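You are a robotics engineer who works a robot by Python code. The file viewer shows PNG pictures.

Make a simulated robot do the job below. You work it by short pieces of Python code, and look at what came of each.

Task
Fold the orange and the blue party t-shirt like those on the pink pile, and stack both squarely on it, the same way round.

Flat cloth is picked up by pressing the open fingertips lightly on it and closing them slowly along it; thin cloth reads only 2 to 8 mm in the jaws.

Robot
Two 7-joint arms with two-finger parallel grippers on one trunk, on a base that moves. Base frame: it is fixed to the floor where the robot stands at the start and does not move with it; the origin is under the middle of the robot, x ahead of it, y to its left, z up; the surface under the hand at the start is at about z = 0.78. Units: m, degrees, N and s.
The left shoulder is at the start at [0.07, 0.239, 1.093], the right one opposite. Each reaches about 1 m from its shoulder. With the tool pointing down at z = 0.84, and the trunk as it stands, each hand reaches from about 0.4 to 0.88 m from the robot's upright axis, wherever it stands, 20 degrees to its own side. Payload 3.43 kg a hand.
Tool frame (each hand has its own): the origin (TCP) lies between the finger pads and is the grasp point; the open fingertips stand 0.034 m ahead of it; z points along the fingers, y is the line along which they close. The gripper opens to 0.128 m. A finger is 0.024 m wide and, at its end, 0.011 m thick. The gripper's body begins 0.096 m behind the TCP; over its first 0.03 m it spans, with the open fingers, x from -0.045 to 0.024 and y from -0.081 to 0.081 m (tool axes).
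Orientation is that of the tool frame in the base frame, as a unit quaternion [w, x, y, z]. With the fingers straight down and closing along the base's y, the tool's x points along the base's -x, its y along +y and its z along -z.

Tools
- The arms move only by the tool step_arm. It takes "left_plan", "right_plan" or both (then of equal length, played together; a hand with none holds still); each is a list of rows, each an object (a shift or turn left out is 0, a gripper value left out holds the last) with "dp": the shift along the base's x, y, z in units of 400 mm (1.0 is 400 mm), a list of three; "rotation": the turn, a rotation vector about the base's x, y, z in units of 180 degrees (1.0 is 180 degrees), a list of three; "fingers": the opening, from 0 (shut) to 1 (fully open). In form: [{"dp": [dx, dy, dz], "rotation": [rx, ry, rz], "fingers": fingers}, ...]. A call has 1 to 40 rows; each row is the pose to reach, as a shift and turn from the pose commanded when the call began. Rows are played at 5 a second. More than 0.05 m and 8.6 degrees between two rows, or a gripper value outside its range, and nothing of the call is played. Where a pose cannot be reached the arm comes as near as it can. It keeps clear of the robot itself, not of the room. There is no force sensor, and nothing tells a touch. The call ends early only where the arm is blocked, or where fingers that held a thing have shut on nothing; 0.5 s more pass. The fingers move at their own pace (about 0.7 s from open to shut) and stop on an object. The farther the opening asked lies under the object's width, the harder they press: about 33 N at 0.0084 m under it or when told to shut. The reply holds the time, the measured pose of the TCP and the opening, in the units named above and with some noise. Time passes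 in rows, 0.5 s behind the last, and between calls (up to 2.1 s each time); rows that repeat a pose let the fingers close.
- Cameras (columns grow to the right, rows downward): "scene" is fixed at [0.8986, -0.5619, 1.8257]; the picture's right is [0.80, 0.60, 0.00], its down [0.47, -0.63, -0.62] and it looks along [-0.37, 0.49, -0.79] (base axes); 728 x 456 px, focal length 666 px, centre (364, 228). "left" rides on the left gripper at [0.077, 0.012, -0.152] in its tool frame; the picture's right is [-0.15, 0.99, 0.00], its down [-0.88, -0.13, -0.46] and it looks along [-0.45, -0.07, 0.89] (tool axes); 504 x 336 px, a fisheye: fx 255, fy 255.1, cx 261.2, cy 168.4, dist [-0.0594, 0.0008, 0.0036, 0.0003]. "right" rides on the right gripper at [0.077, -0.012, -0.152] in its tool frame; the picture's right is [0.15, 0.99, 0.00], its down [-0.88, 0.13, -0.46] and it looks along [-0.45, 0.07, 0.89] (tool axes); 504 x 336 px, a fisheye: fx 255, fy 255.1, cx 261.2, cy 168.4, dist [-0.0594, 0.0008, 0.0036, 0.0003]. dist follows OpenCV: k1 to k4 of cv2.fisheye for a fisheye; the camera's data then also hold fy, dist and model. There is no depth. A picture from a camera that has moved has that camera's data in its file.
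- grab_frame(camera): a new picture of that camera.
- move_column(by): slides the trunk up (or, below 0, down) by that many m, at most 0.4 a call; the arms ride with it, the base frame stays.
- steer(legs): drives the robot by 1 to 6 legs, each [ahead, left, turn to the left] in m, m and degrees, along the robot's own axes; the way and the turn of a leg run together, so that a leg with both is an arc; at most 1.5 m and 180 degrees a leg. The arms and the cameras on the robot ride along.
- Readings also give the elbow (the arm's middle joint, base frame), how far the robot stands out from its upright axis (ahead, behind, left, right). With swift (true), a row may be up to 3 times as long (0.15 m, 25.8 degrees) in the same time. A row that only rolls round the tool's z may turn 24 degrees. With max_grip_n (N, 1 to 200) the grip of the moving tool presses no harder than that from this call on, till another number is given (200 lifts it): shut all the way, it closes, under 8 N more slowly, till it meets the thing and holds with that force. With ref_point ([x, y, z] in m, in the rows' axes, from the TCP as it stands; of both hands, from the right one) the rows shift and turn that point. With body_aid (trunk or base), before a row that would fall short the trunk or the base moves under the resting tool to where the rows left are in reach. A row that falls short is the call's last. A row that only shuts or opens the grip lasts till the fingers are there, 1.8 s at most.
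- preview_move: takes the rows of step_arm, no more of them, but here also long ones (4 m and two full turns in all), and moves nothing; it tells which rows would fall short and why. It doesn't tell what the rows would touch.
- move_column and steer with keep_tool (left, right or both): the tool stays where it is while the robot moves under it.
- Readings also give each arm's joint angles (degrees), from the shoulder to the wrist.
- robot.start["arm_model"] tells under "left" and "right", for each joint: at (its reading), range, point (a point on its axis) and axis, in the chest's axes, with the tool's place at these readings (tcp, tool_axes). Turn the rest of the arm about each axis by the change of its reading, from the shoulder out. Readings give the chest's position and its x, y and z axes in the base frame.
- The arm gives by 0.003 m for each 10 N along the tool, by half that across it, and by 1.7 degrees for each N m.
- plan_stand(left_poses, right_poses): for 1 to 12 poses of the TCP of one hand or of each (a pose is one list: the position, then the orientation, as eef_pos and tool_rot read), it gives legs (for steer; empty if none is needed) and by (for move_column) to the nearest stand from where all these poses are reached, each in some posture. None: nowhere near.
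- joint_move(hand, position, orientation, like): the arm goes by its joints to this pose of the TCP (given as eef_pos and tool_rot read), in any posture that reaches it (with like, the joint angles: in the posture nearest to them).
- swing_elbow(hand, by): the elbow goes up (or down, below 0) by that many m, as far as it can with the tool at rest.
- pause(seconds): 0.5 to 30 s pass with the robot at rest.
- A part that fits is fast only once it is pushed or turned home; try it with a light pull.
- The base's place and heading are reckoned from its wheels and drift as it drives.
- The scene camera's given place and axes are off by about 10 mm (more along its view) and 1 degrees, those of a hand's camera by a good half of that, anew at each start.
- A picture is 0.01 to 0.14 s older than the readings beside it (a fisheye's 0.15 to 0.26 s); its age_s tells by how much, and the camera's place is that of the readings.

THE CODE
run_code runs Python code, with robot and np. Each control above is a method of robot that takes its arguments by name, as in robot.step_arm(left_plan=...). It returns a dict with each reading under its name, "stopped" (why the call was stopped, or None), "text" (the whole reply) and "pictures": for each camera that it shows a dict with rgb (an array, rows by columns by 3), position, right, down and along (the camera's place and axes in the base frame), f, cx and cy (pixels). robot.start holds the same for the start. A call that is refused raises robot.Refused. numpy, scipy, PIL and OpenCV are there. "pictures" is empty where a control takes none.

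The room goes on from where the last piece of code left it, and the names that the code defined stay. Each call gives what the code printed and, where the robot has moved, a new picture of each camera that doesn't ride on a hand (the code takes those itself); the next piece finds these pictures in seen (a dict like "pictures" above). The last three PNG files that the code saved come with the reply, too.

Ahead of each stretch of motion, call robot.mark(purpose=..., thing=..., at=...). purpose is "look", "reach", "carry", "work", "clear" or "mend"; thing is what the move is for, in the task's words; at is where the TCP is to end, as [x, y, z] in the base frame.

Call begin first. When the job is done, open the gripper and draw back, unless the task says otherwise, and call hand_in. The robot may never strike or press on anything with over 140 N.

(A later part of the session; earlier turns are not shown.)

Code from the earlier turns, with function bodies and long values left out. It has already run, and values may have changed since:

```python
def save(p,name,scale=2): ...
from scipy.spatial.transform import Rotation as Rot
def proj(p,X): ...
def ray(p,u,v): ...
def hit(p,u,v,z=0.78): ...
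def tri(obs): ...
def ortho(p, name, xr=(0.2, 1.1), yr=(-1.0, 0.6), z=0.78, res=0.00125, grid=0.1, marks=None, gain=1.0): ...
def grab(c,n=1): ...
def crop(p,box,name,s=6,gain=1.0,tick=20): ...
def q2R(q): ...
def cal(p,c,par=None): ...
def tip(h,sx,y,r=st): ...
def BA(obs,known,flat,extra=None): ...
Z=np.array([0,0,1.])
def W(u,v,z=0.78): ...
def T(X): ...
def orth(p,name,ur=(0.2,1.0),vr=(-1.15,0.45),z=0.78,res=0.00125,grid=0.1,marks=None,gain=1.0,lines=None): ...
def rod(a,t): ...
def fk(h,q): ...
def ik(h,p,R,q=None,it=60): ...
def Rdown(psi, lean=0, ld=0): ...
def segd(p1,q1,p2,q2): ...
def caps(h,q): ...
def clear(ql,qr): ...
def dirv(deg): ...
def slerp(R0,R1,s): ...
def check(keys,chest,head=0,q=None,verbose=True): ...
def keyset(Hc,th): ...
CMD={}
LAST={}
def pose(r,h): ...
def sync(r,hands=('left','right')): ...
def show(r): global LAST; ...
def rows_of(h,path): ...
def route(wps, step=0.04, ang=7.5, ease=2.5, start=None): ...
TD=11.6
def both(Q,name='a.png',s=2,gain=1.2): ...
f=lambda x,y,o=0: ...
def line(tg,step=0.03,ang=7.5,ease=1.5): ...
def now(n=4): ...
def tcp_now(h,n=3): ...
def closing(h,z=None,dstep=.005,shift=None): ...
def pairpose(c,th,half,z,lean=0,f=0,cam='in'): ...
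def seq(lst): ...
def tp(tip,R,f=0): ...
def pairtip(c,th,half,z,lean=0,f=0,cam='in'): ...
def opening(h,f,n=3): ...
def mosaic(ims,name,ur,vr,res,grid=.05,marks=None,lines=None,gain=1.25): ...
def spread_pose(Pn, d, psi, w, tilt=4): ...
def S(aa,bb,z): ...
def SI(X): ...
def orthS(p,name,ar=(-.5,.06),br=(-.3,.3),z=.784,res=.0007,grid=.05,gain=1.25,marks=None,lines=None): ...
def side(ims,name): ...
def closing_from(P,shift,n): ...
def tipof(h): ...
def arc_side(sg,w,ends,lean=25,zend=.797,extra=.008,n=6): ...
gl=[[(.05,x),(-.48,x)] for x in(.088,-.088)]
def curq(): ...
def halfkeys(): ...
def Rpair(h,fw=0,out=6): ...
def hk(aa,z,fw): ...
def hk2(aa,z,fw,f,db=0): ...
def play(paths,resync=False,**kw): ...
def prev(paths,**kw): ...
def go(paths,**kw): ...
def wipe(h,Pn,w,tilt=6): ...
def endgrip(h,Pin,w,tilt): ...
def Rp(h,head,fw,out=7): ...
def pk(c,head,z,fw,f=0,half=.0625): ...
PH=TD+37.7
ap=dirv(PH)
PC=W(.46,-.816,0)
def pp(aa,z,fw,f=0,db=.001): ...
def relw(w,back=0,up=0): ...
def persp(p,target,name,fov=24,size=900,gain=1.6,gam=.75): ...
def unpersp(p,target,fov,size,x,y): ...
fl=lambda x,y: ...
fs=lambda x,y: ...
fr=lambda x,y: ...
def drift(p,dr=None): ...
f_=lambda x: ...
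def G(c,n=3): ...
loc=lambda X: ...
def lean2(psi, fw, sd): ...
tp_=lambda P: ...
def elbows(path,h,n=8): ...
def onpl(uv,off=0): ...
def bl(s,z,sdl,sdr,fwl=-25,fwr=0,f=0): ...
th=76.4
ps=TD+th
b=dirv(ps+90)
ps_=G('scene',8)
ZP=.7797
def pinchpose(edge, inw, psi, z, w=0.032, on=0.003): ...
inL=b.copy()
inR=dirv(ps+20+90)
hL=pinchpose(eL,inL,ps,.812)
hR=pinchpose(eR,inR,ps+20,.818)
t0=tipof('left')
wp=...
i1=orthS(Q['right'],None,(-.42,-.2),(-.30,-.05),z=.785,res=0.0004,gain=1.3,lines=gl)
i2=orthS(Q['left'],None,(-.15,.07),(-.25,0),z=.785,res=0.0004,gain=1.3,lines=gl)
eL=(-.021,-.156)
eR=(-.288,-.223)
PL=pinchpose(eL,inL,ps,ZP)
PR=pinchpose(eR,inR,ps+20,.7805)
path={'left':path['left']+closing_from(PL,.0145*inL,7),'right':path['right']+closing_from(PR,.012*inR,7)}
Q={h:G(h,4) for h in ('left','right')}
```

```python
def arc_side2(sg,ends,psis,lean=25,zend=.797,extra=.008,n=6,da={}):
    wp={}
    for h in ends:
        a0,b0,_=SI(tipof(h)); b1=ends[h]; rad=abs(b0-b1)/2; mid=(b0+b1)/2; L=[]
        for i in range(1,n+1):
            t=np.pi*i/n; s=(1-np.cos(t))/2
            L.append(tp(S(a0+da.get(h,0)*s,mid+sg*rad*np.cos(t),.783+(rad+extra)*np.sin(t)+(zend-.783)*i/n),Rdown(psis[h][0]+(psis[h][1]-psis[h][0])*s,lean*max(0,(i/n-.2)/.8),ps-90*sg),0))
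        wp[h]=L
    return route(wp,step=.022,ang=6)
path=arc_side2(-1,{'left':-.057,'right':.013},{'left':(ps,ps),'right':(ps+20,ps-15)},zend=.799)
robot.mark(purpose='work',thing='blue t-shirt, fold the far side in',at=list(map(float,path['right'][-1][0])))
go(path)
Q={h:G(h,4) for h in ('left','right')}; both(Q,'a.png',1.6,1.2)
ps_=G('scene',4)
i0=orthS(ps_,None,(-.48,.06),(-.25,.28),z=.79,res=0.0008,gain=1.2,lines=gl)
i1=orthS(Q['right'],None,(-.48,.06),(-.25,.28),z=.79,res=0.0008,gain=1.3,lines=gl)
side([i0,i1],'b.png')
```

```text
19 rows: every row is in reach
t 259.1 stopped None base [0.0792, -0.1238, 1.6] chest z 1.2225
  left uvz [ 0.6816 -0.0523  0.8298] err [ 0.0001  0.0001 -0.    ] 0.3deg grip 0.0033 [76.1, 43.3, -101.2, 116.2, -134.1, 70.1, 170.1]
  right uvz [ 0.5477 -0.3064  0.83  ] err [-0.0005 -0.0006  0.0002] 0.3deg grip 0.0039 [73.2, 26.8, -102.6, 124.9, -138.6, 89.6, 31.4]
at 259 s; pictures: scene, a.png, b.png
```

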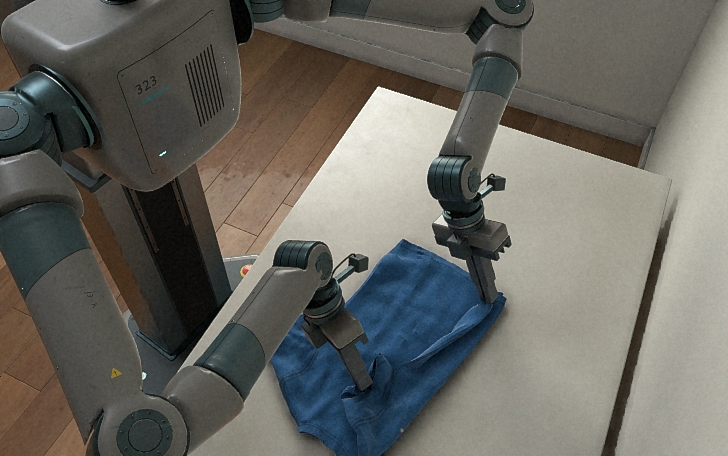

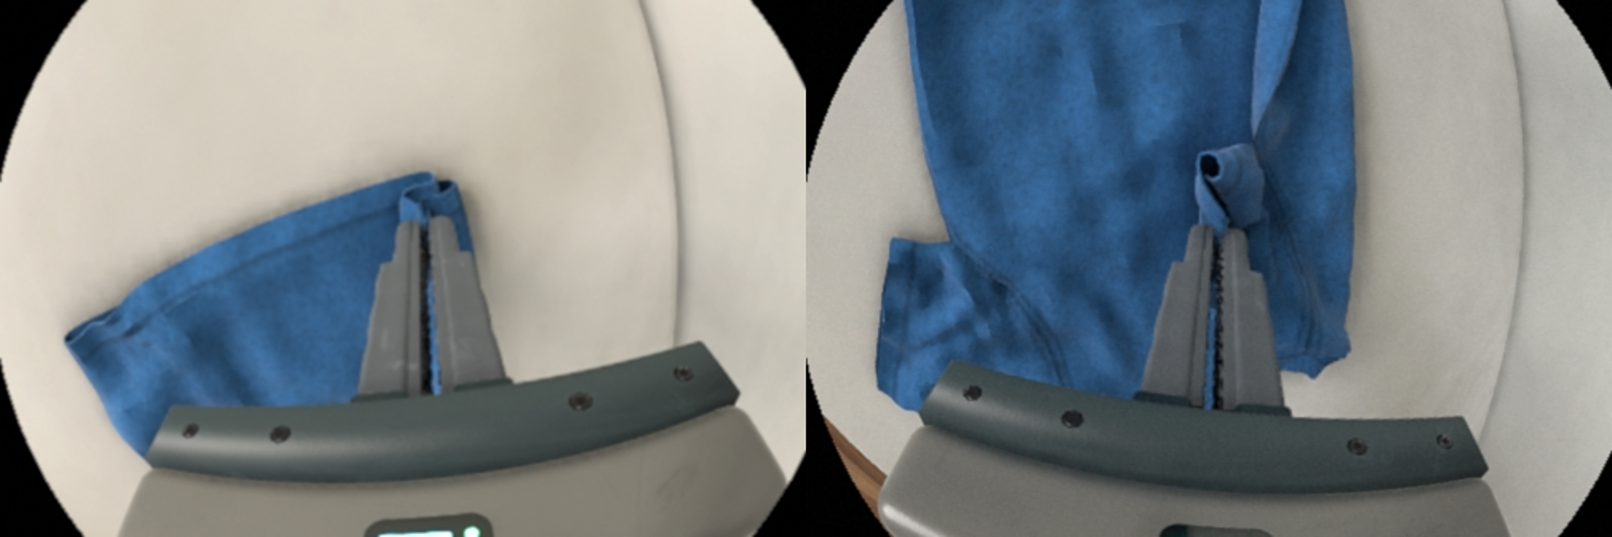

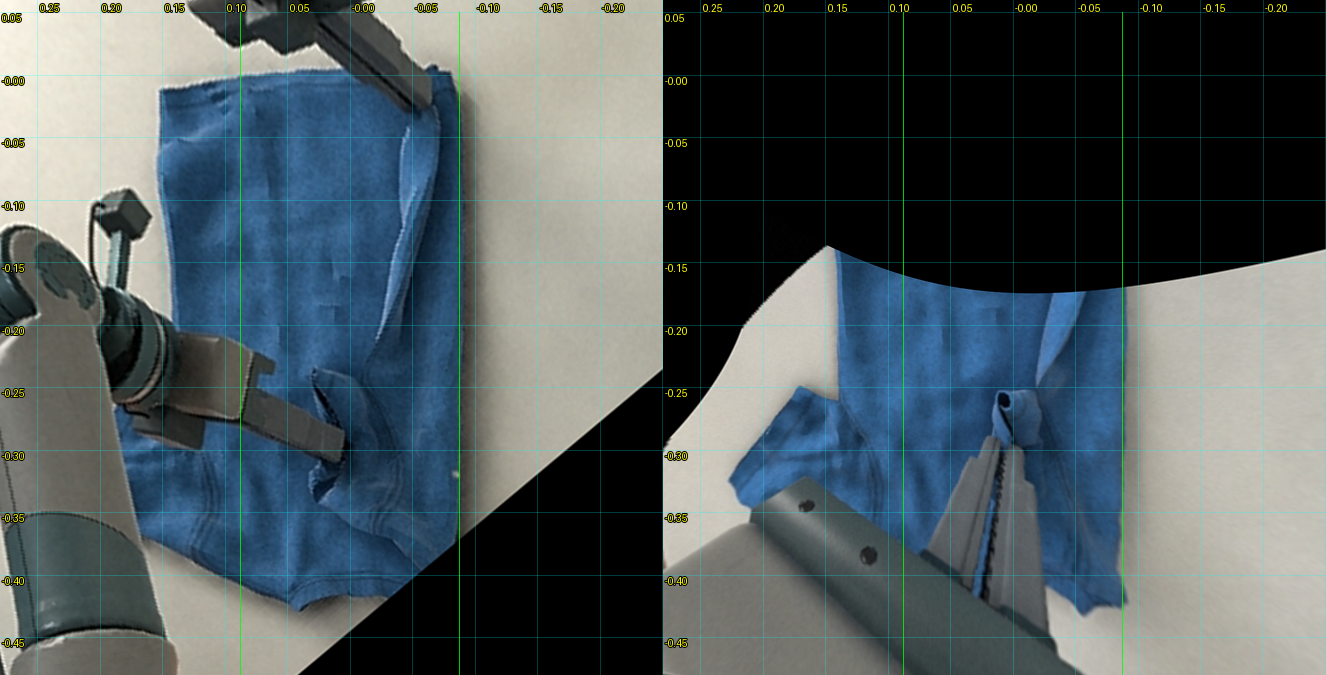

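```python
print([ (j.get('range')) for j in robot.start['arm_model']['left']['joints']] if 'joints' in robot.start['arm_model']['left'] else robot.start['arm_model']['left'])
def brush(h,psi,dist,z=.789,w=.03,d=None):
    t=tipof(h); d=dirv(psi+90) if d is None else d
    t=np.array([t[0],t[1],0.])
    return [tp(t+d*.010+Z*.795,Rdown(psi,12,np.degrees(np.arctan2(d[1],d[0]))),w*.8),
            tp(t+d*.022+Z*z,Rdown(psi),w),
            tp(t+d*dist+Z*z,Rdown(psi),w),
            tp(t+d*(dist+.02)+Z*.83,Rdown(psi),.032)]
wp={'left':brush('left',ps,.062,.788),'right':brush('right',ps-15,.062,.789)}
path=route(wp,step=.014,ang=6); prev(path)
# near side
nL=pinchpose((-.025,.150),-b,ps,ZP); nR=pinchpose((-.31,.222),dirv(ps-20-90),ps-20,ZP)
eL_=tp(S(-.025,.05,.799),Rdown(ps,25,ps-90),0); eR_=tp(S(-.32,-.03,.799),Rdown(ps+15,25,ps-90),0)
p2=route({'left':[wp['left'][-1],nL,eL_],'right':[wp['right'][-1],nR,eR_]},step=.04,ang=8); prev(p2)
ch=np.array(LAST['chest position'])
check([('brush',wp['left'][2][:2],wp['right'][2][:2]),('near',nL[:2],nR[:2]),('end',eL_[:2],eR_[:2])],ch,1.6,curq())
```

```text
{'at': [120.14, 28.3, -99.99, 84.47, -64.29, 97.23, -124.44], 'range': [[-66.0, 170.0], [-23.0, 147.0], [-147.0, 147.0], [2.0, 144.0], [-164.0, 164.0], [-115.0, 115.0], [-172.0, 172.0]], 'point': [[0.0657, 0.164, 0.0005], [0.0657, 0.2402, 0.0005], [0.1634, 0.3012, 0.0576], [0.4072, 0.4151, 0.1938], [0.4908, 0.3452, 0.2219], [0.6193, 0.1581, 0.2515], [0.6196, 0.1581, 0.1965]], 'axis': [[0.0, -1.0, 0.0007], [-0.5055, 0.0006, 0.8628], [-0.7597, -0.4744, -0.4447], [0.4269, 0.1521, -0.8914], [-0.5614, 0.8174, -0.1294], [0.8239, 0.5667, 0.0047], [-0.0059, 0.0004, 1.0]], 'slides': [False, False, False, False, False, False, False], 'tcp': [0.6207, 0.1581, 0.0156], 'tool_axes': [[-1.0, -0.0014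, -0.0059], [-0.0014, 1.0, -0.0004], [0.0059, -0.0004, -1.0]]}
14 rows: every row is in reach
17 rows: every row is in reach
brush      [0. 0.] [0.117 0.247] [  79   40 -101  107 -104   75  156] [  73   26  -97  116 -110   84   21]
near       [0. 0.] [0.148 0.132] [  68   47  -95  128 -115   84  170] [  67   28 -101  137 -120   91   44]
end        [0. 0.] [0.145 0.327] [ 73  34 -92  91 -84  94 144] [ 76  21 -95  74 -79  91 -49]
at 259 s; pictures: scene
```

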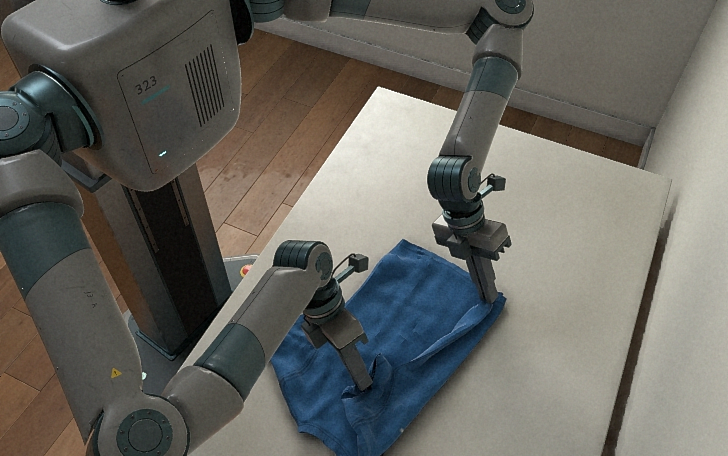

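```python
robot.mark(purpose='clear',thing='blue t-shirt, far side flap',at=list(map(float,path['right'][-1][0])))
play(path)
Q={h:G(h,4) for h in ('left','right')}; both(Q,'a.png',1.6,1.2)
ps_=G('scene',4)
i0=orthS(ps_,None,(-.48,.06),(-.2,.28),z=.79,res=0.0007,gain=1.2,lines=gl)
i1=orthS(Q['right'],None,(-.48,.06),(-.2,.28),z=.79,res=0.0007,gain=1.3,lines=gl)
side([i0,i1],'b.png')
```

```text
t 262.4 stopped None base [0.0792, -0.1238, 1.6] chest z 1.2229
  left uvz [ 0.6157 -0.0363  0.8637] err [-0.0001  0.0002 -0.0003] 0.3deg grip 0.0306 [80.5, 42.7, -97.0, 114.0, -102.4, 80.7, 159.5]
  right uvz [ 0.4898 -0.2706  0.8649] err [-0.0004 -0.0007  0.0009] 0.0deg grip 0.0309 [76.1, 24.9, -94.4, 121.5, -106.4, 87.9, 25.8]
at 262 s; pictures: scene, a.png, b.png
```

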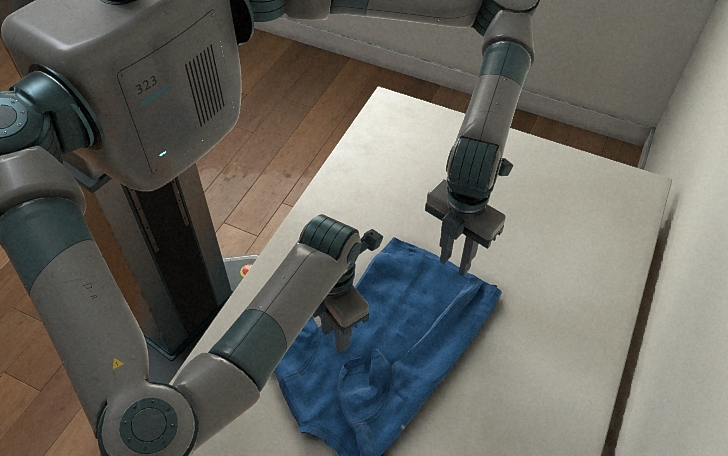

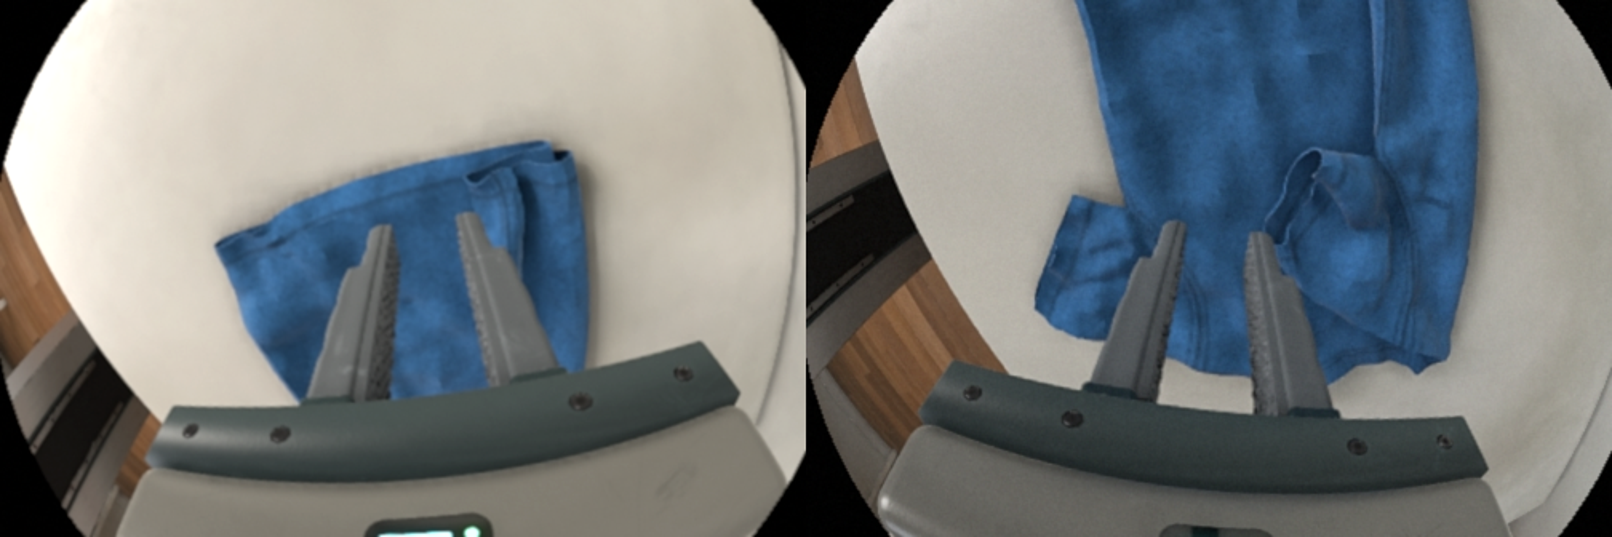

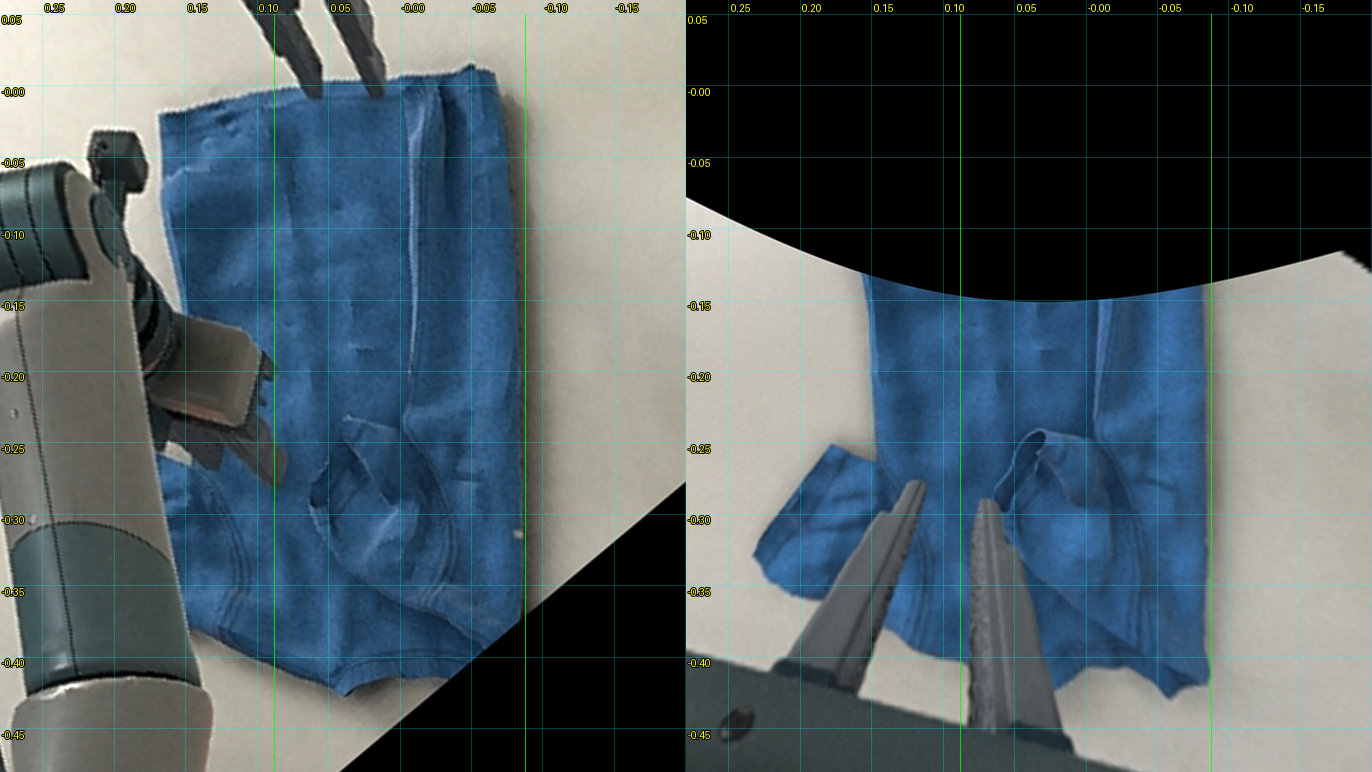

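```python
psL,psR=ps+7,ps-25
inL=dirv(psL-90); inR=dirv(psR-90)
eL=(-.039,.167); eR=(-.312,.222)
hL=pinchpose(eL,inL,psL,.806); hR=pinchpose(eR,inR,psR,.806)
mL=pinchpose((eL[0]+.005,eL[1]-.04),inL,psL,.83); mR=pinchpose((eR[0]+.005,eR[1]-.04),inR,psR,.83)
path=route({'left':[mL,hL],'right':[mR,hR]},step=.03)
robot.mark(purpose='reach',thing='blue t-shirt, near hem corner and sleeve',at=list(map(float,hR[0])))
go(path)
Q={h:G(h,4) for h in ('left','right')}; both(Q,'a.png',1.6,1.2)
i1=orthS(Q['right'],None,(-.42,-.2),(.05,.30),z=.785,res=0.0004,gain=1.3,lines=gl)
i2=orthS(Q['left'],None,(-.15,.07),(0,.25),z=.785,res=0.0004,gain=1.3,lines=gl); side([i2,i1],'b.png')
print(SI(tipof('left')),SI(tipof('right')))
```

```text
7 rows: every row is in reach
t 265.1 stopped None base [0.0792, -0.1238, 1.6] chest z 1.2219
  left uvz [ 0.4926 -0.0223  0.8399] err [ 0.0002  0.0005 -0.0001] 0.4deg grip 0.0306 [45.1, 42.7, -62.7, 133.6, -117.8, 106.2, 172.5]
  right uvz [ 0.3707 -0.2857  0.8408] err [ 0.     -0.0008  0.0008] 0.4deg grip 0.0309 [69.1, 27.9, -98.4, 139.7, -116.1, 92.7, 50.7]
[-0.0367  0.1481  0.806 ] [-0.32    0.2048  0.806 ]
at 265 s; pictures: scene, a.png, b.png
```

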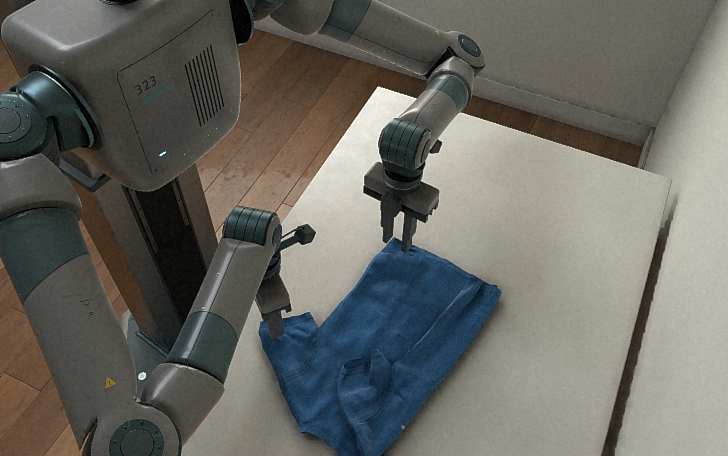

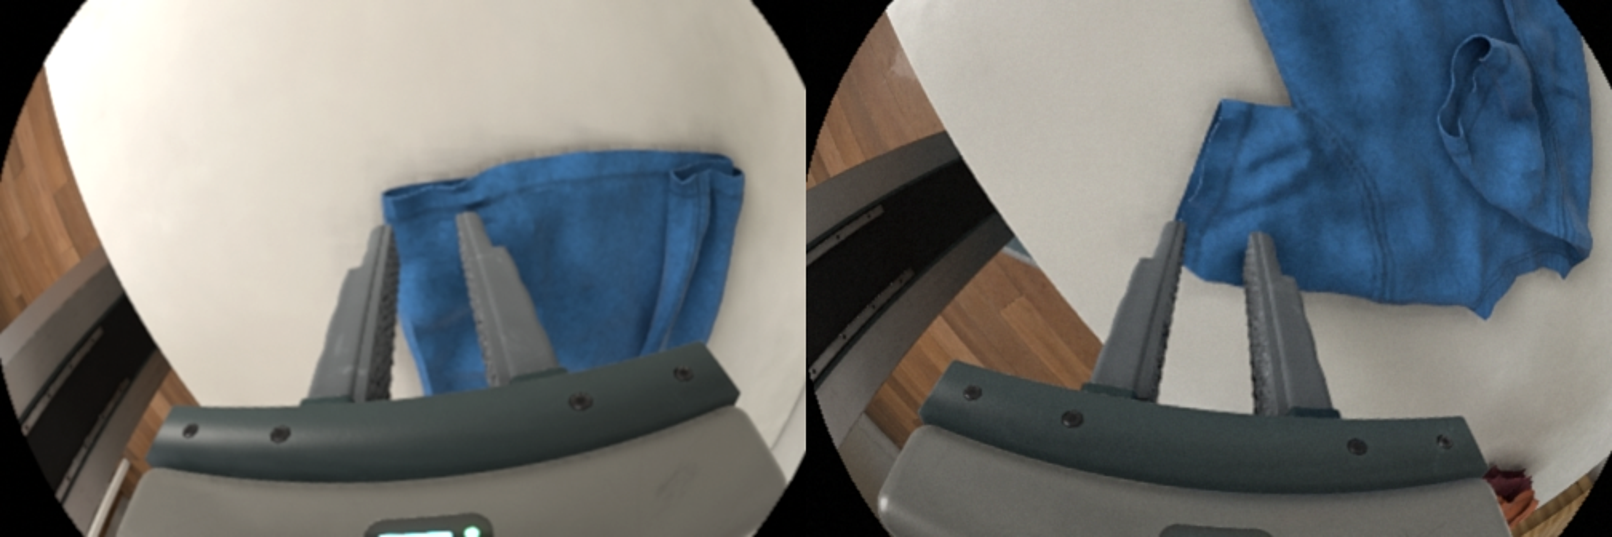

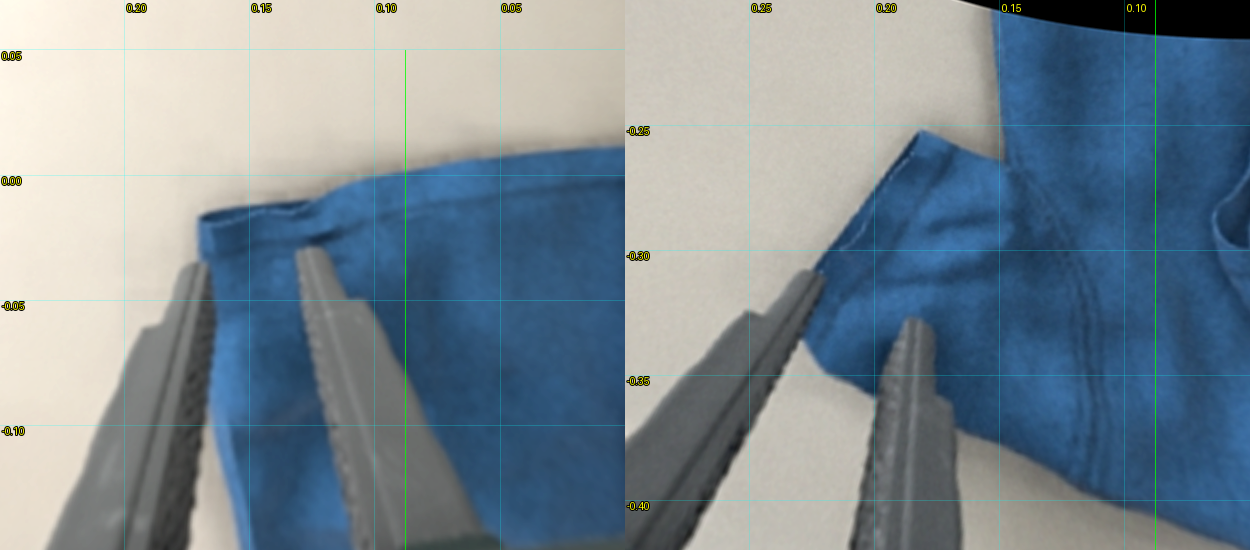

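```python
psL=ps+9; inL=dirv(psL-90)
eL=(-.036,.167); eR=(-.312,.224)
PL=pinchpose(eL,inL,psL,ZP); PR=pinchpose(eR,inR,psR,ZP)
path=route({'left':[PL],'right':[PR]},step=.012,ease=2)
path={'left':path['left']+closing_from(PL,.0135*inL,7),'right':path['right']+closing_from(PR,.0135*inR,7)}
robot.mark(purpose='reach',thing='blue t-shirt, near hem corner and sleeve',at=list(map(float,PR[0])))
go(path)
print(SI(tipof('left')),SI(tipof('right')))
Q={h:G(h,4) for h in ('left','right')}; both(Q,'a.png',1.6,1.2)
```

```text
14 rows: every row is in reach
t 268.3 stopped None base [0.0792, -0.1238, 1.6] chest z 1.2219
  left uvz [ 0.5061 -0.0202  0.8161] err [-0.0005  0.0002  0.0024] 0.3deg grip 0.0021 [43.2, 42.9, -63.2, 129.7, -120.8, 103.6, 170.7]
  right uvz [ 0.379  -0.2928  0.8162] err [-0.0003  0.0001  0.0025] 0.1deg grip 0.0021 [67.8, 29.4, -100.4, 136.5, -118.8, 90.0, 47.4]
[-0.0309  0.1349  0.7797] [-0.3257  0.1945  0.7797]
at 268 s; pictures: scene, a.png
```

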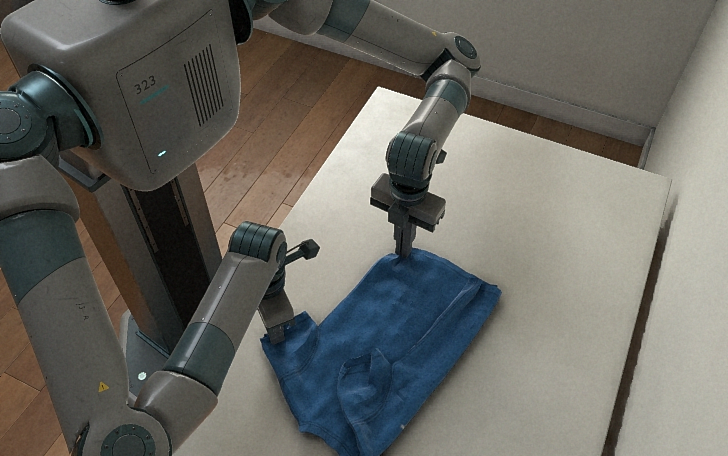

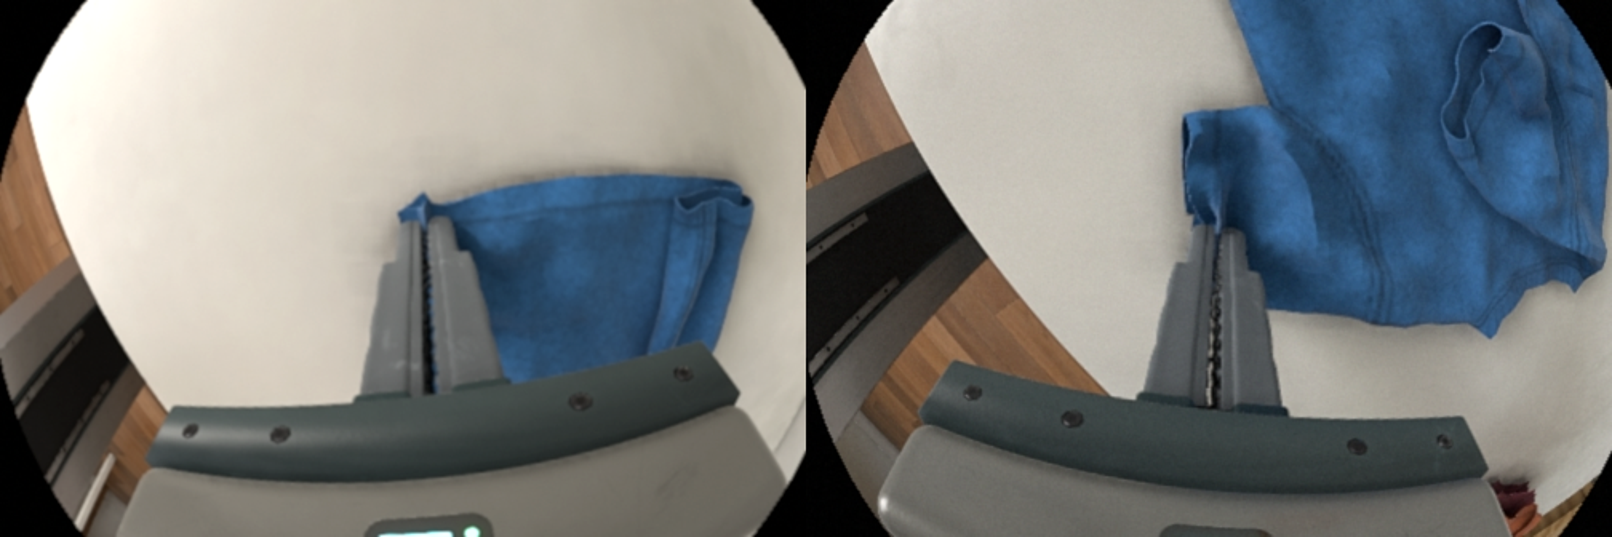

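```python
path=arc_side2(+1,{'left':.066,'right':-.027},{'left':(psL,ps+2),'right':(psR,ps+22)},zend=.802,da={'left':.006,'right':.010})
robot.mark(purpose='work',thing='blue t-shirt, fold the near side in',at=list(map(float,path['right'][-1][0])))
go(path)
Q={h:G(h,4) for h in ('left','right')}; both(Q,'a.png',1.6,1.2)
ps_=G('scene',4)
i0=orthS(ps_,None,(-.48,.06),(-.2,.2),z=.79,res=0.0007,gain=1.2,lines=gl)
i1=orthS(Q['right'],None,(-.48,.06),(-.2,.2),z=.79,res=0.0007,gain=1.3,lines=gl)
i2=orthS(Q['left'],None,(-.48,.06),(-.2,.2),z=.79,res=0.0007,gain=1.3,lines=gl)
side([i0,i1,i2],'b.png')
```

```text
20 rows: every row is in reach
t 272.8 stopped None base [0.0792, -0.1238, 1.6] chest z 1.2221
  left uvz [ 0.5888 -0.034   0.8326] err [-0.0002  0.0001 -0.0002] 0.4deg grip 0.0021 [66.0, 36.1, -80.8, 96.5, -89.0, 100.4, 149.6]
  right uvz [ 0.6115 -0.3391  0.833 ] err [ 0.0005 -0.0005  0.0002] 0.3deg grip 0.0021 [74.1, 20.9, -89.7, 75.9, -82.3, 93.9, -53.5]
at 273 s; pictures: scene, a.png, b.png
```

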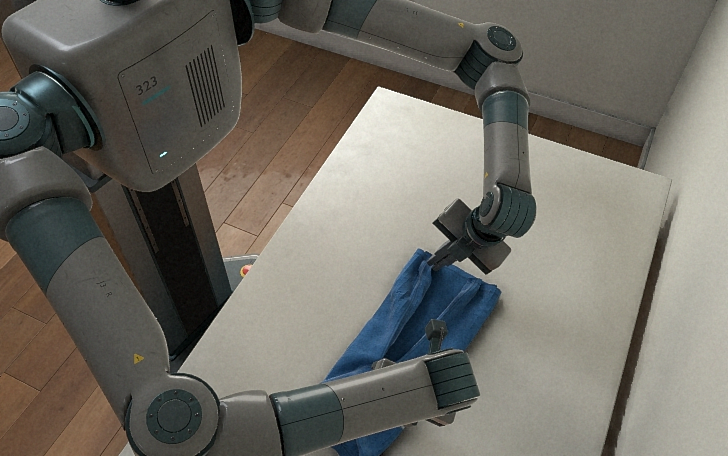

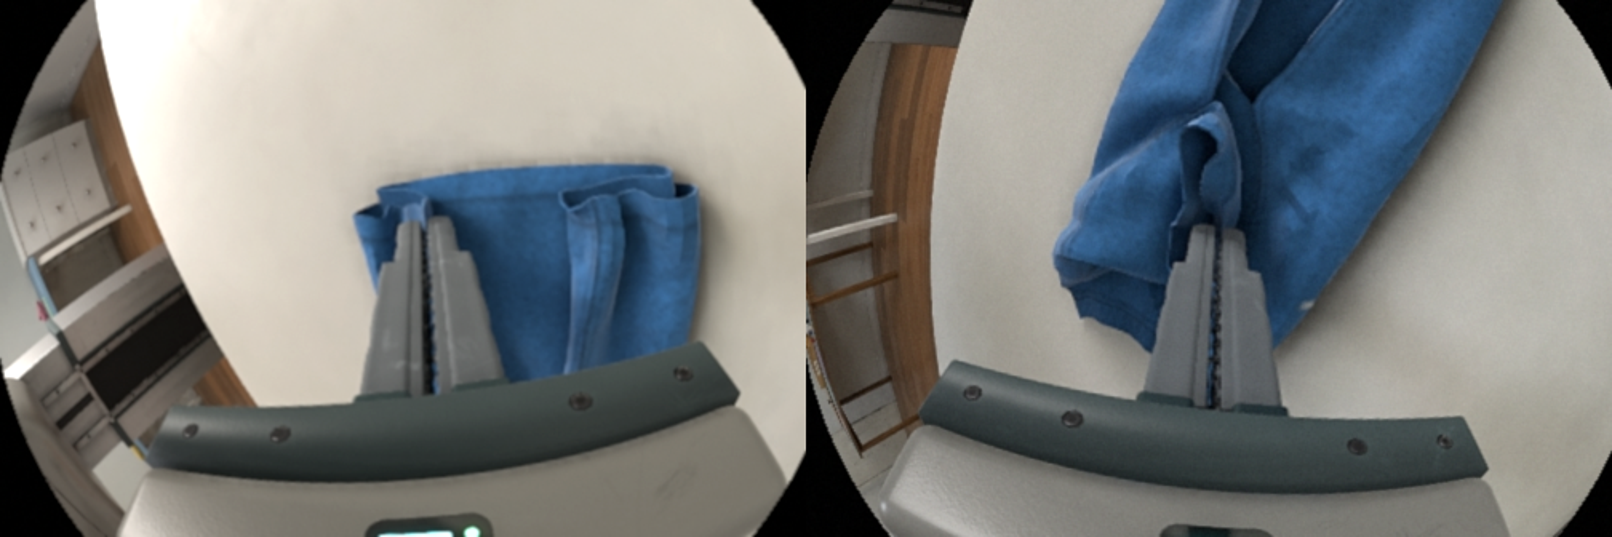

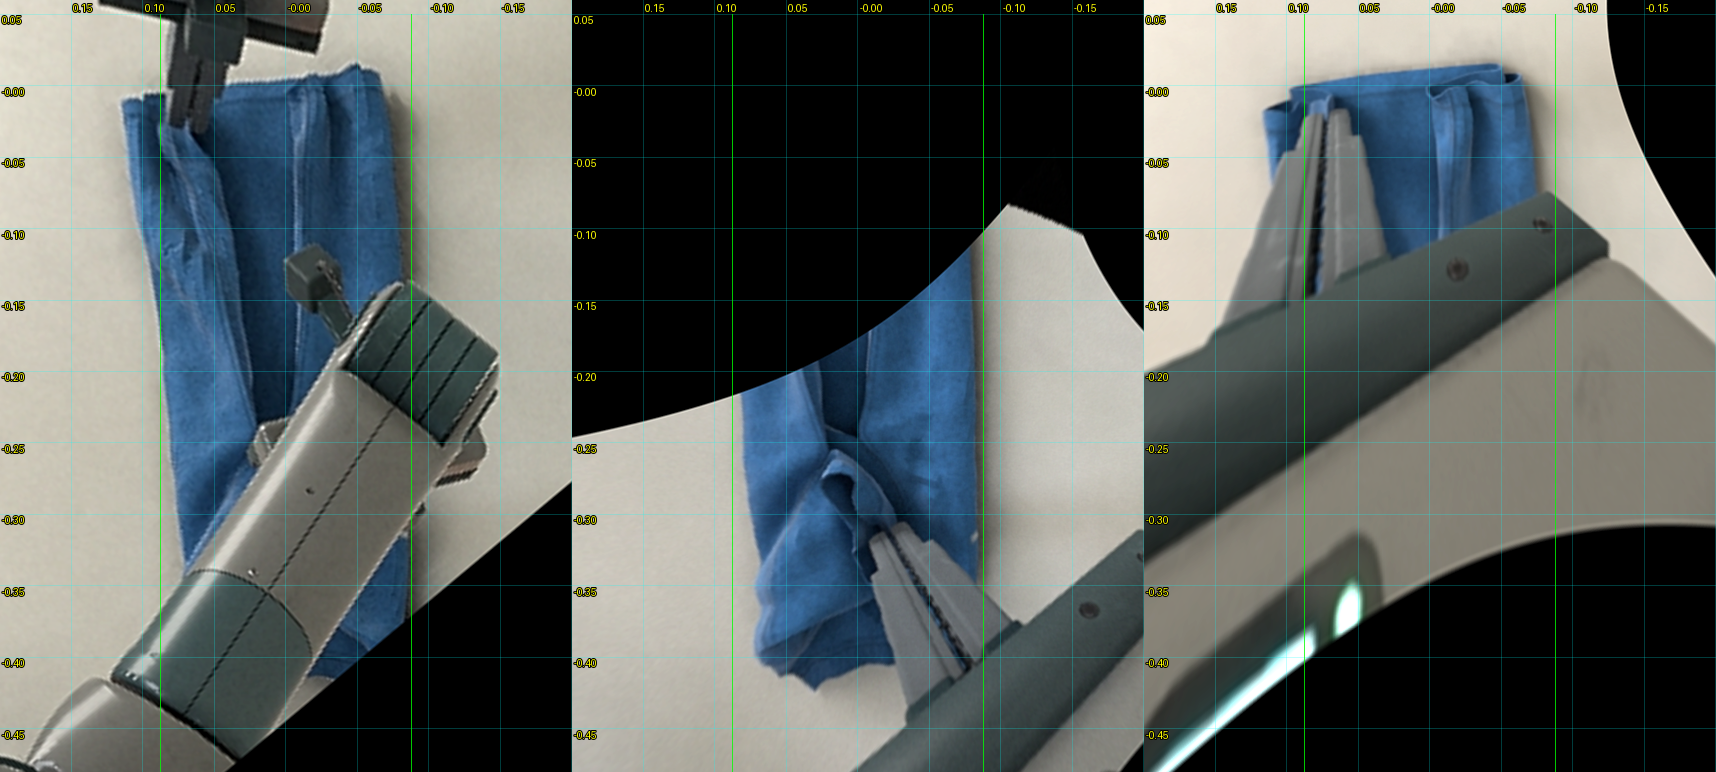

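```python
aL=SI(tipof('left'))[0]; aR,bR,_=SI(tipof('right')); dR=dirv(ps+22-90); tR=S(aR,bR,0)
wp={'left':[tp(S(aL,.050,.798),Rdown(ps+2,22,ps-90),0),tp(S(aL,.046,.795),Rdown(ps+2,14,ps-90),.014),tp(S(aL,.036,.789),Rdown(ps+2),.018),tp(S(aL,.014,.789),Rdown(ps+2),.018),tp(S(aL,.008,.84),Rdown(ps+2),.03)],
    'right':[tp(tR-dR*.012+Z*.800,Rdown(ps+22,22,ps-90),0),tp(tR-dR*.012+Z*.798,Rdown(ps+22,14,ps-90),.016),tp(tR+dR*.002+Z*.795,Rdown(ps+22),.02),tp(tR+dR*.034+Z*.795,Rdown(ps+22),.02),tp(tR+dR*.04+Z*.85,Rdown(ps+22),.03)]}
path=route(wp,step=.012,ang=6)
robot.mark(purpose='clear',thing='blue t-shirt, near side flap',at=list(map(float,path['right'][-1][0])))
go(path)
Q={h:G(h,4) for h in ('left','right')}; both(Q,'a.png',1.6,1.2)
ps_=G('scene',4)
i0=orthS(ps_,None,(-.48,.06),(-.2,.2),z=.79,res=0.0007,gain=1.2,lines=gl)
i1=orthS(Q['right'],None,(-.48,.06),(-.2,.2),z=.79,res=0.0007,gain=1.3,lines=gl)
i2=orthS(Q['left'],None,(-.48,.06),(-.2,.2),z=.79,res=0.0007,gain=1.3,lines=gl)
side([i0,i1,i2],'b.png')
```

```text
15 rows: every row is in reach
t 276.3 stopped None base [0.0792, -0.1238, 1.6] chest z 1.223
  left uvz [ 0.6314 -0.0445  0.8734] err [-0.     -0.0001 -0.0006] 0.4deg grip 0.0282 [69.1, 40.8, -79.4, 111.2, -106.2, 92.7, 157.3]
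  right uvz [ 0.6369 -0.3293  0.8843] err [0.0003 0.0001 0.0003] 0.1deg grip 0.0279 [79.6, 25.2, -90.4, 96.1, -100.0, 86.2, -37.2]
at 276 s; pictures: scene, a.png, b.png
```

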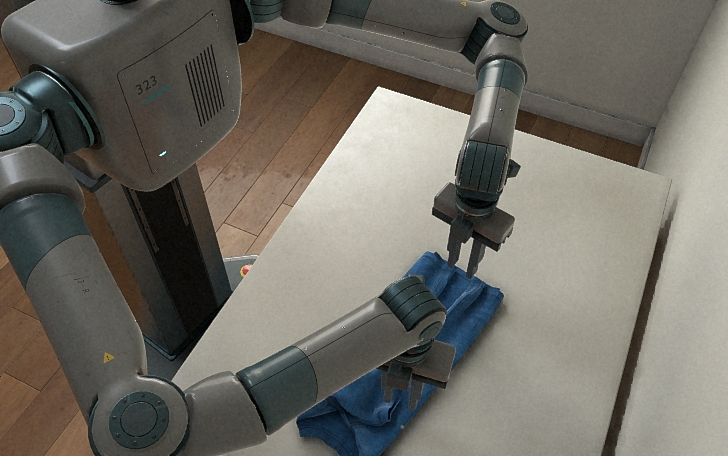

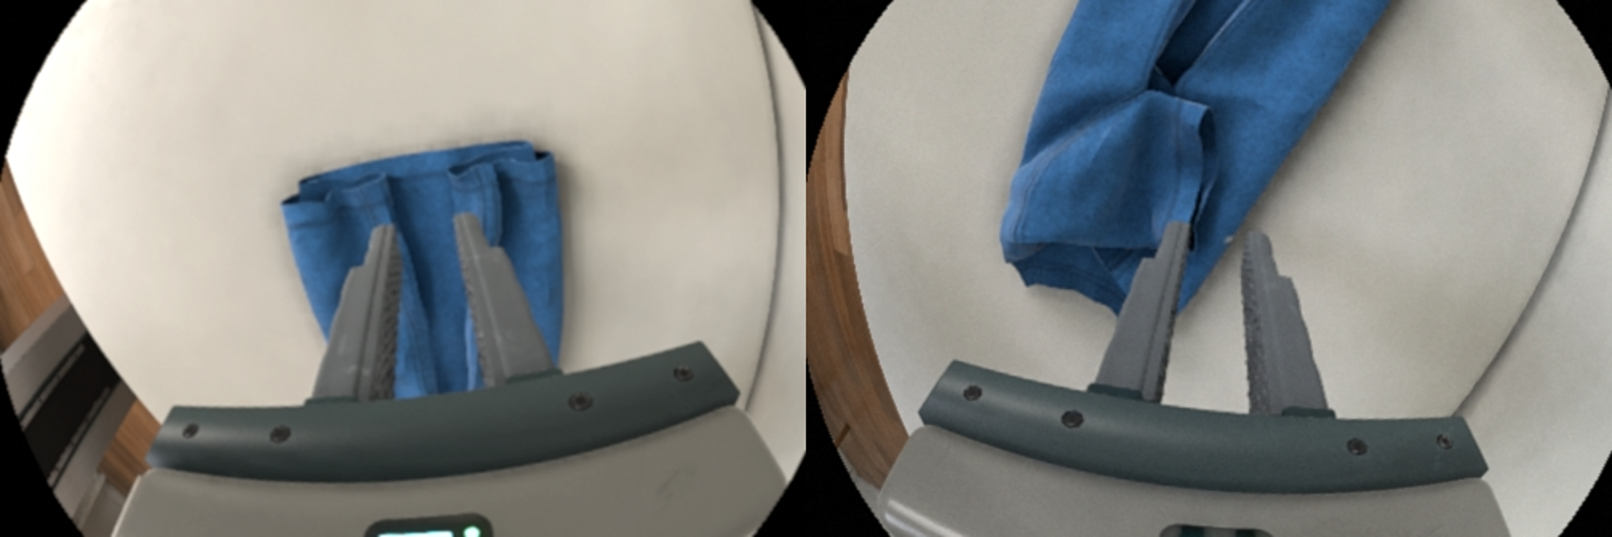

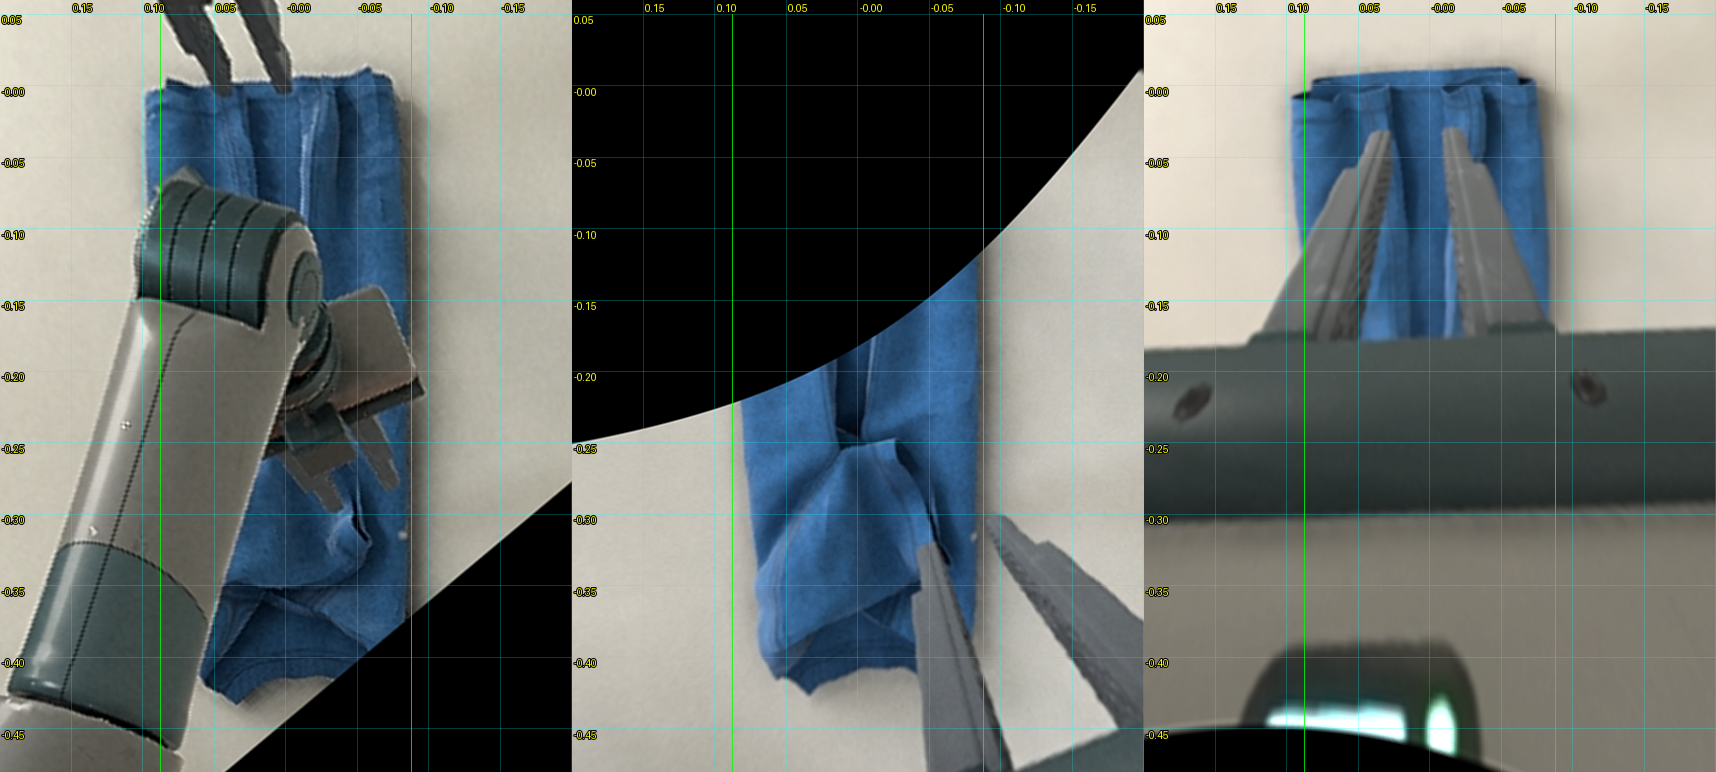

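```python
Hc=S(.008,.010,0); th+=2.6; ps+=2.6; a=dirv(ps); b=dirv(ps+90)
print(T(Hc),th,ps)
def halfkeys(half=.059,out=9):
    K=[]
    for nm,aa,z,fw in (('hover',-.41,.83,0),('pinch',-.41,.782,0),('up',-.36,.87,0),('apex',-.22,.905,7),('down',-.09,.87,12),('end',-.024,.805,14),('wipe',-.03,.79,-6)):
        K.append((nm,tp(S(aa,half,z),Rpair('left',fw,out))[:2],tp(S(aa,-half,z),Rpair('right',fw,out))[:2]))
    return K
ch=np.array(LAST['chest position']); print(ch)
check(halfkeys(),ch,1.6,curq())
```

```text
[ 0.6372 -0.0119  0.    ] 79.0 90.6
[ 0.0856 -0.1249  1.223 ]
hover      [0. 0.] [0.027 0.245] [  76   -7  -95   93 -113   89  100] [ 74  33 -85  90 -95  91  57]
pinch      [0. 0.] [0.027 0.245] [  72   -7  -98   90 -117   86   99] [ 71  32 -86  87 -98  88  55]
up         [0. 0.] [0.027 0.245] [  79   -1  -92  102 -110   92  102] [ 77  28 -84  90 -93  94  62]
apex       [0. 0.] [0.027 0.248] [  80   23  -88  123 -109   88   99] [ 82   8 -86  76 -92 101  70]
down       [0. 0.] [0.027 0.251] [  74   46  -88  130 -112   77   84] [ 81 -15 -90  47 -95 101  65]
end        [0.    0.047] [0.031 0.243] [  67   55  -90  126 -116   66   73] [  73  -21  -85   37 -107   98   65]
wipe       [0. 0.] [0.027 0.248] [  71   41  -96  125 -122   88   85] [  69  -14  -79   47 -105   87   59]
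at 276 s; pictures: none, as the robot has not moved
```

```python
BLUE=dict(Hc=Hc.copy(),th=th,ps=ps)
print(PC,PH,ap)
def legs_to(x,y,hd):
    bx,by,bh=LAST['robot x, y, heading']; d=rod(Z,np.radians(-bh))@np.array([x-bx,y-by,0]); return [[float(d[0]),float(d[1]),float(hd-bh)]]
def before_drive(P,stand):
    # pose P wanted after the drive -> the same pose relative to the robot as it stands now
    bx,by,bh=LAST['robot x, y, heading']; Rr=rod(Z,np.radians(bh-stand[2]))
    return (np.array([bx,by,0])+Rr@(P[0]-np.array([stand[0],stand[1],0])),Rr@P[1],P[2])
STP=(.151,-.697,0.)
hov=pk(PC-.075*ap,PH,.925,-8,.042)
tg={h:before_drive(hov[h],STP) for h in hov}
mid={h:(CMD[h][0]*.7+tg[h][0]*.3+Z*.04,slerp(CMD[h][1],tg[h][1],.25),.035) for h in tg}
for h in tg: print(h,np.degrees(Rot.from_matrix(tg[h][1]@CMD[h][1].T).as_rotvec()).round(0),T(tg[h][0]))
path=route({h:[mid[h],tg[h]] for h in tg},step=.045,ang=8.2)
ch=np.array(LAST['chest position'])
check([(str(i),path['left'][i][:2],path['right'][i][:2]) for i in range(2,len(path['left']),3)]+[('end',tg['left'][:2],tg['right'][:2])],ch,1.6,curq())
prev(path); print(legs_to(*STP))
```

```text
[ 0.6147 -0.7068  0.    ] 49.300000000000004 [0.6521 0.7581 0.    ]
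left [  13.   -4. -129.] [ 0.4037 -0.2263  0.9584]
right [   3.   14. -148.] [ 0.4882 -0.3295  0.9584]
2          [0. 0.] [0.101 0.289] [  72   38  -80  115 -104   96  152] [ 81  27 -88  99 -97  89 -22]
5          [0. 0.] [0.072 0.255] [  76   33  -81  122 -101  100  142] [ 82  29 -85 105 -93  91   5]
8          [0. 0.] [0.031 0.231] [  78   27  -83  126 -101  101  131] [ 81  32 -84 110 -92  91  31]
11         [0. 0.] [0.015 0.205] [  79   21  -86  130 -101  102  120] [ 80  34 -83 115 -92  89  58]
14         [0. 0.] [0.023 0.167] [  81   15  -88  132 -102  102  108] [ 79  37 -82 120 -92  88  84]
17         [0. 0.] [0.029 0.134] [  82    9  -90  134 -103  102   94] [ 78  39 -81 125 -95  87 112]
20         [0. 0.] [0.02  0.114] [  83    6  -91  134 -103  101   86] [ 77  40 -80 128 -96  86 127]
end        [0. 0.] [0.02  0.114] [  83    6  -91  134 -103  101   86] [ 77  40 -80 128 -96  86 127]
21 rows: every row is in reach
[[0.05576732294354775, -0.5749812916014833, -1.6]]
at 276 s; pictures: scene
```

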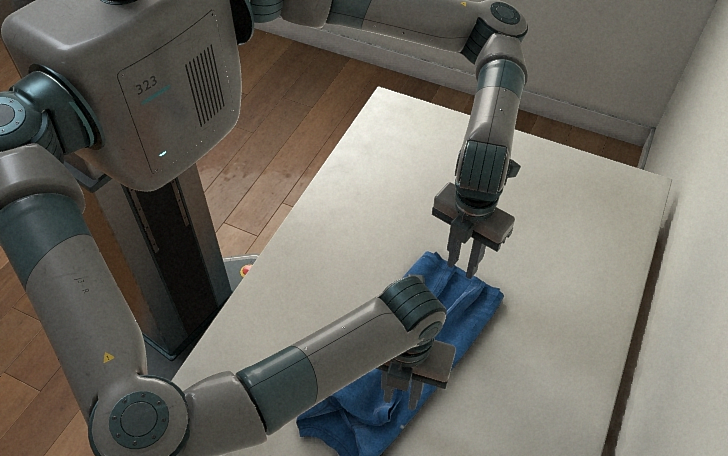

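```python
sepv=tg['left'][0]-tg['right'][0]; sepv/=np.linalg.norm(sepv)
m2={h:(CMD[h][0]*.25+tg[h][0]*.75+Z*.02+sepv*(.02 if h=='left' else -.02),slerp(CMD[h][1],tg[h][1],.8),.04) for h in tg}
path=route({h:[mid[h],m2[h],tg[h]] for h in tg},step=.045,ang=8.2)
robot.mark(purpose='mend',thing='orange t-shirt, curled hem on the pile',at=list(map(float,hov['left'][0])))
go(path)
r=robot.steer(legs=legs_to(*STP)); sync(r); show(r)
Q={h:G(h,5) for h in ('left','right')}; both(Q,'a.png',1.8,1.2)
def setframe(c,head):
    global Hc,a,b,ps,th
    Hc=np.array([c[0],c[1],0.]); ps=head; th=head-TD; a=dirv(ps); b=dirv(ps+90)
setframe(PC,PH)
pb=[[(-.103,-.085),(.094,-.085),(.094,.085),(-.103,.085),(-.103,-.085)]]
side([orthS(Q[h],None,(-.2,.2),(-.18,.18),z=.83,res=0.0005,gain=1.3,lines=pb) for h in ('left','right')],'b.png')
```

```text
21 rows: every row is in reach
t 281.8 stopped None base [0.0792, -0.1238, 1.6] chest z 1.2231
  left uvz [ 0.4038 -0.2265  0.9575] err [ 0.0001 -0.0002 -0.0009] 0.3deg grip 0.0402 [85.3, 6.3, -92.4, 134.9, -102.9, 98.9, 87.2]
  right uvz [ 0.4878 -0.3298  0.9586] err [-0.0003 -0.0004  0.0002] 0.3deg grip 0.0399 [78.3, 39.6, -81.1, 128.7, -95.7, 85.9, 128.0]
t 285.6 stopped None base [0.1389, -0.7069, -0.3] chest z 1.2231
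  left uvz [ 0.3411 -0.8231  0.9579] err [0. 0. 0.] 0.0deg grip 0.0402 [85.4, 6.3, -92.4, 135.0, -102.8, 98.9, 87.2]
  right uvz [ 0.4218 -0.9296  0.9585] err [0. 0. 0.] 0.0deg grip 0.0399 [78.3, 39.7, -81.1, 128.7, -95.7, 85.9, 127.9]
at 286 s; pictures: scene, a.png, b.png
```

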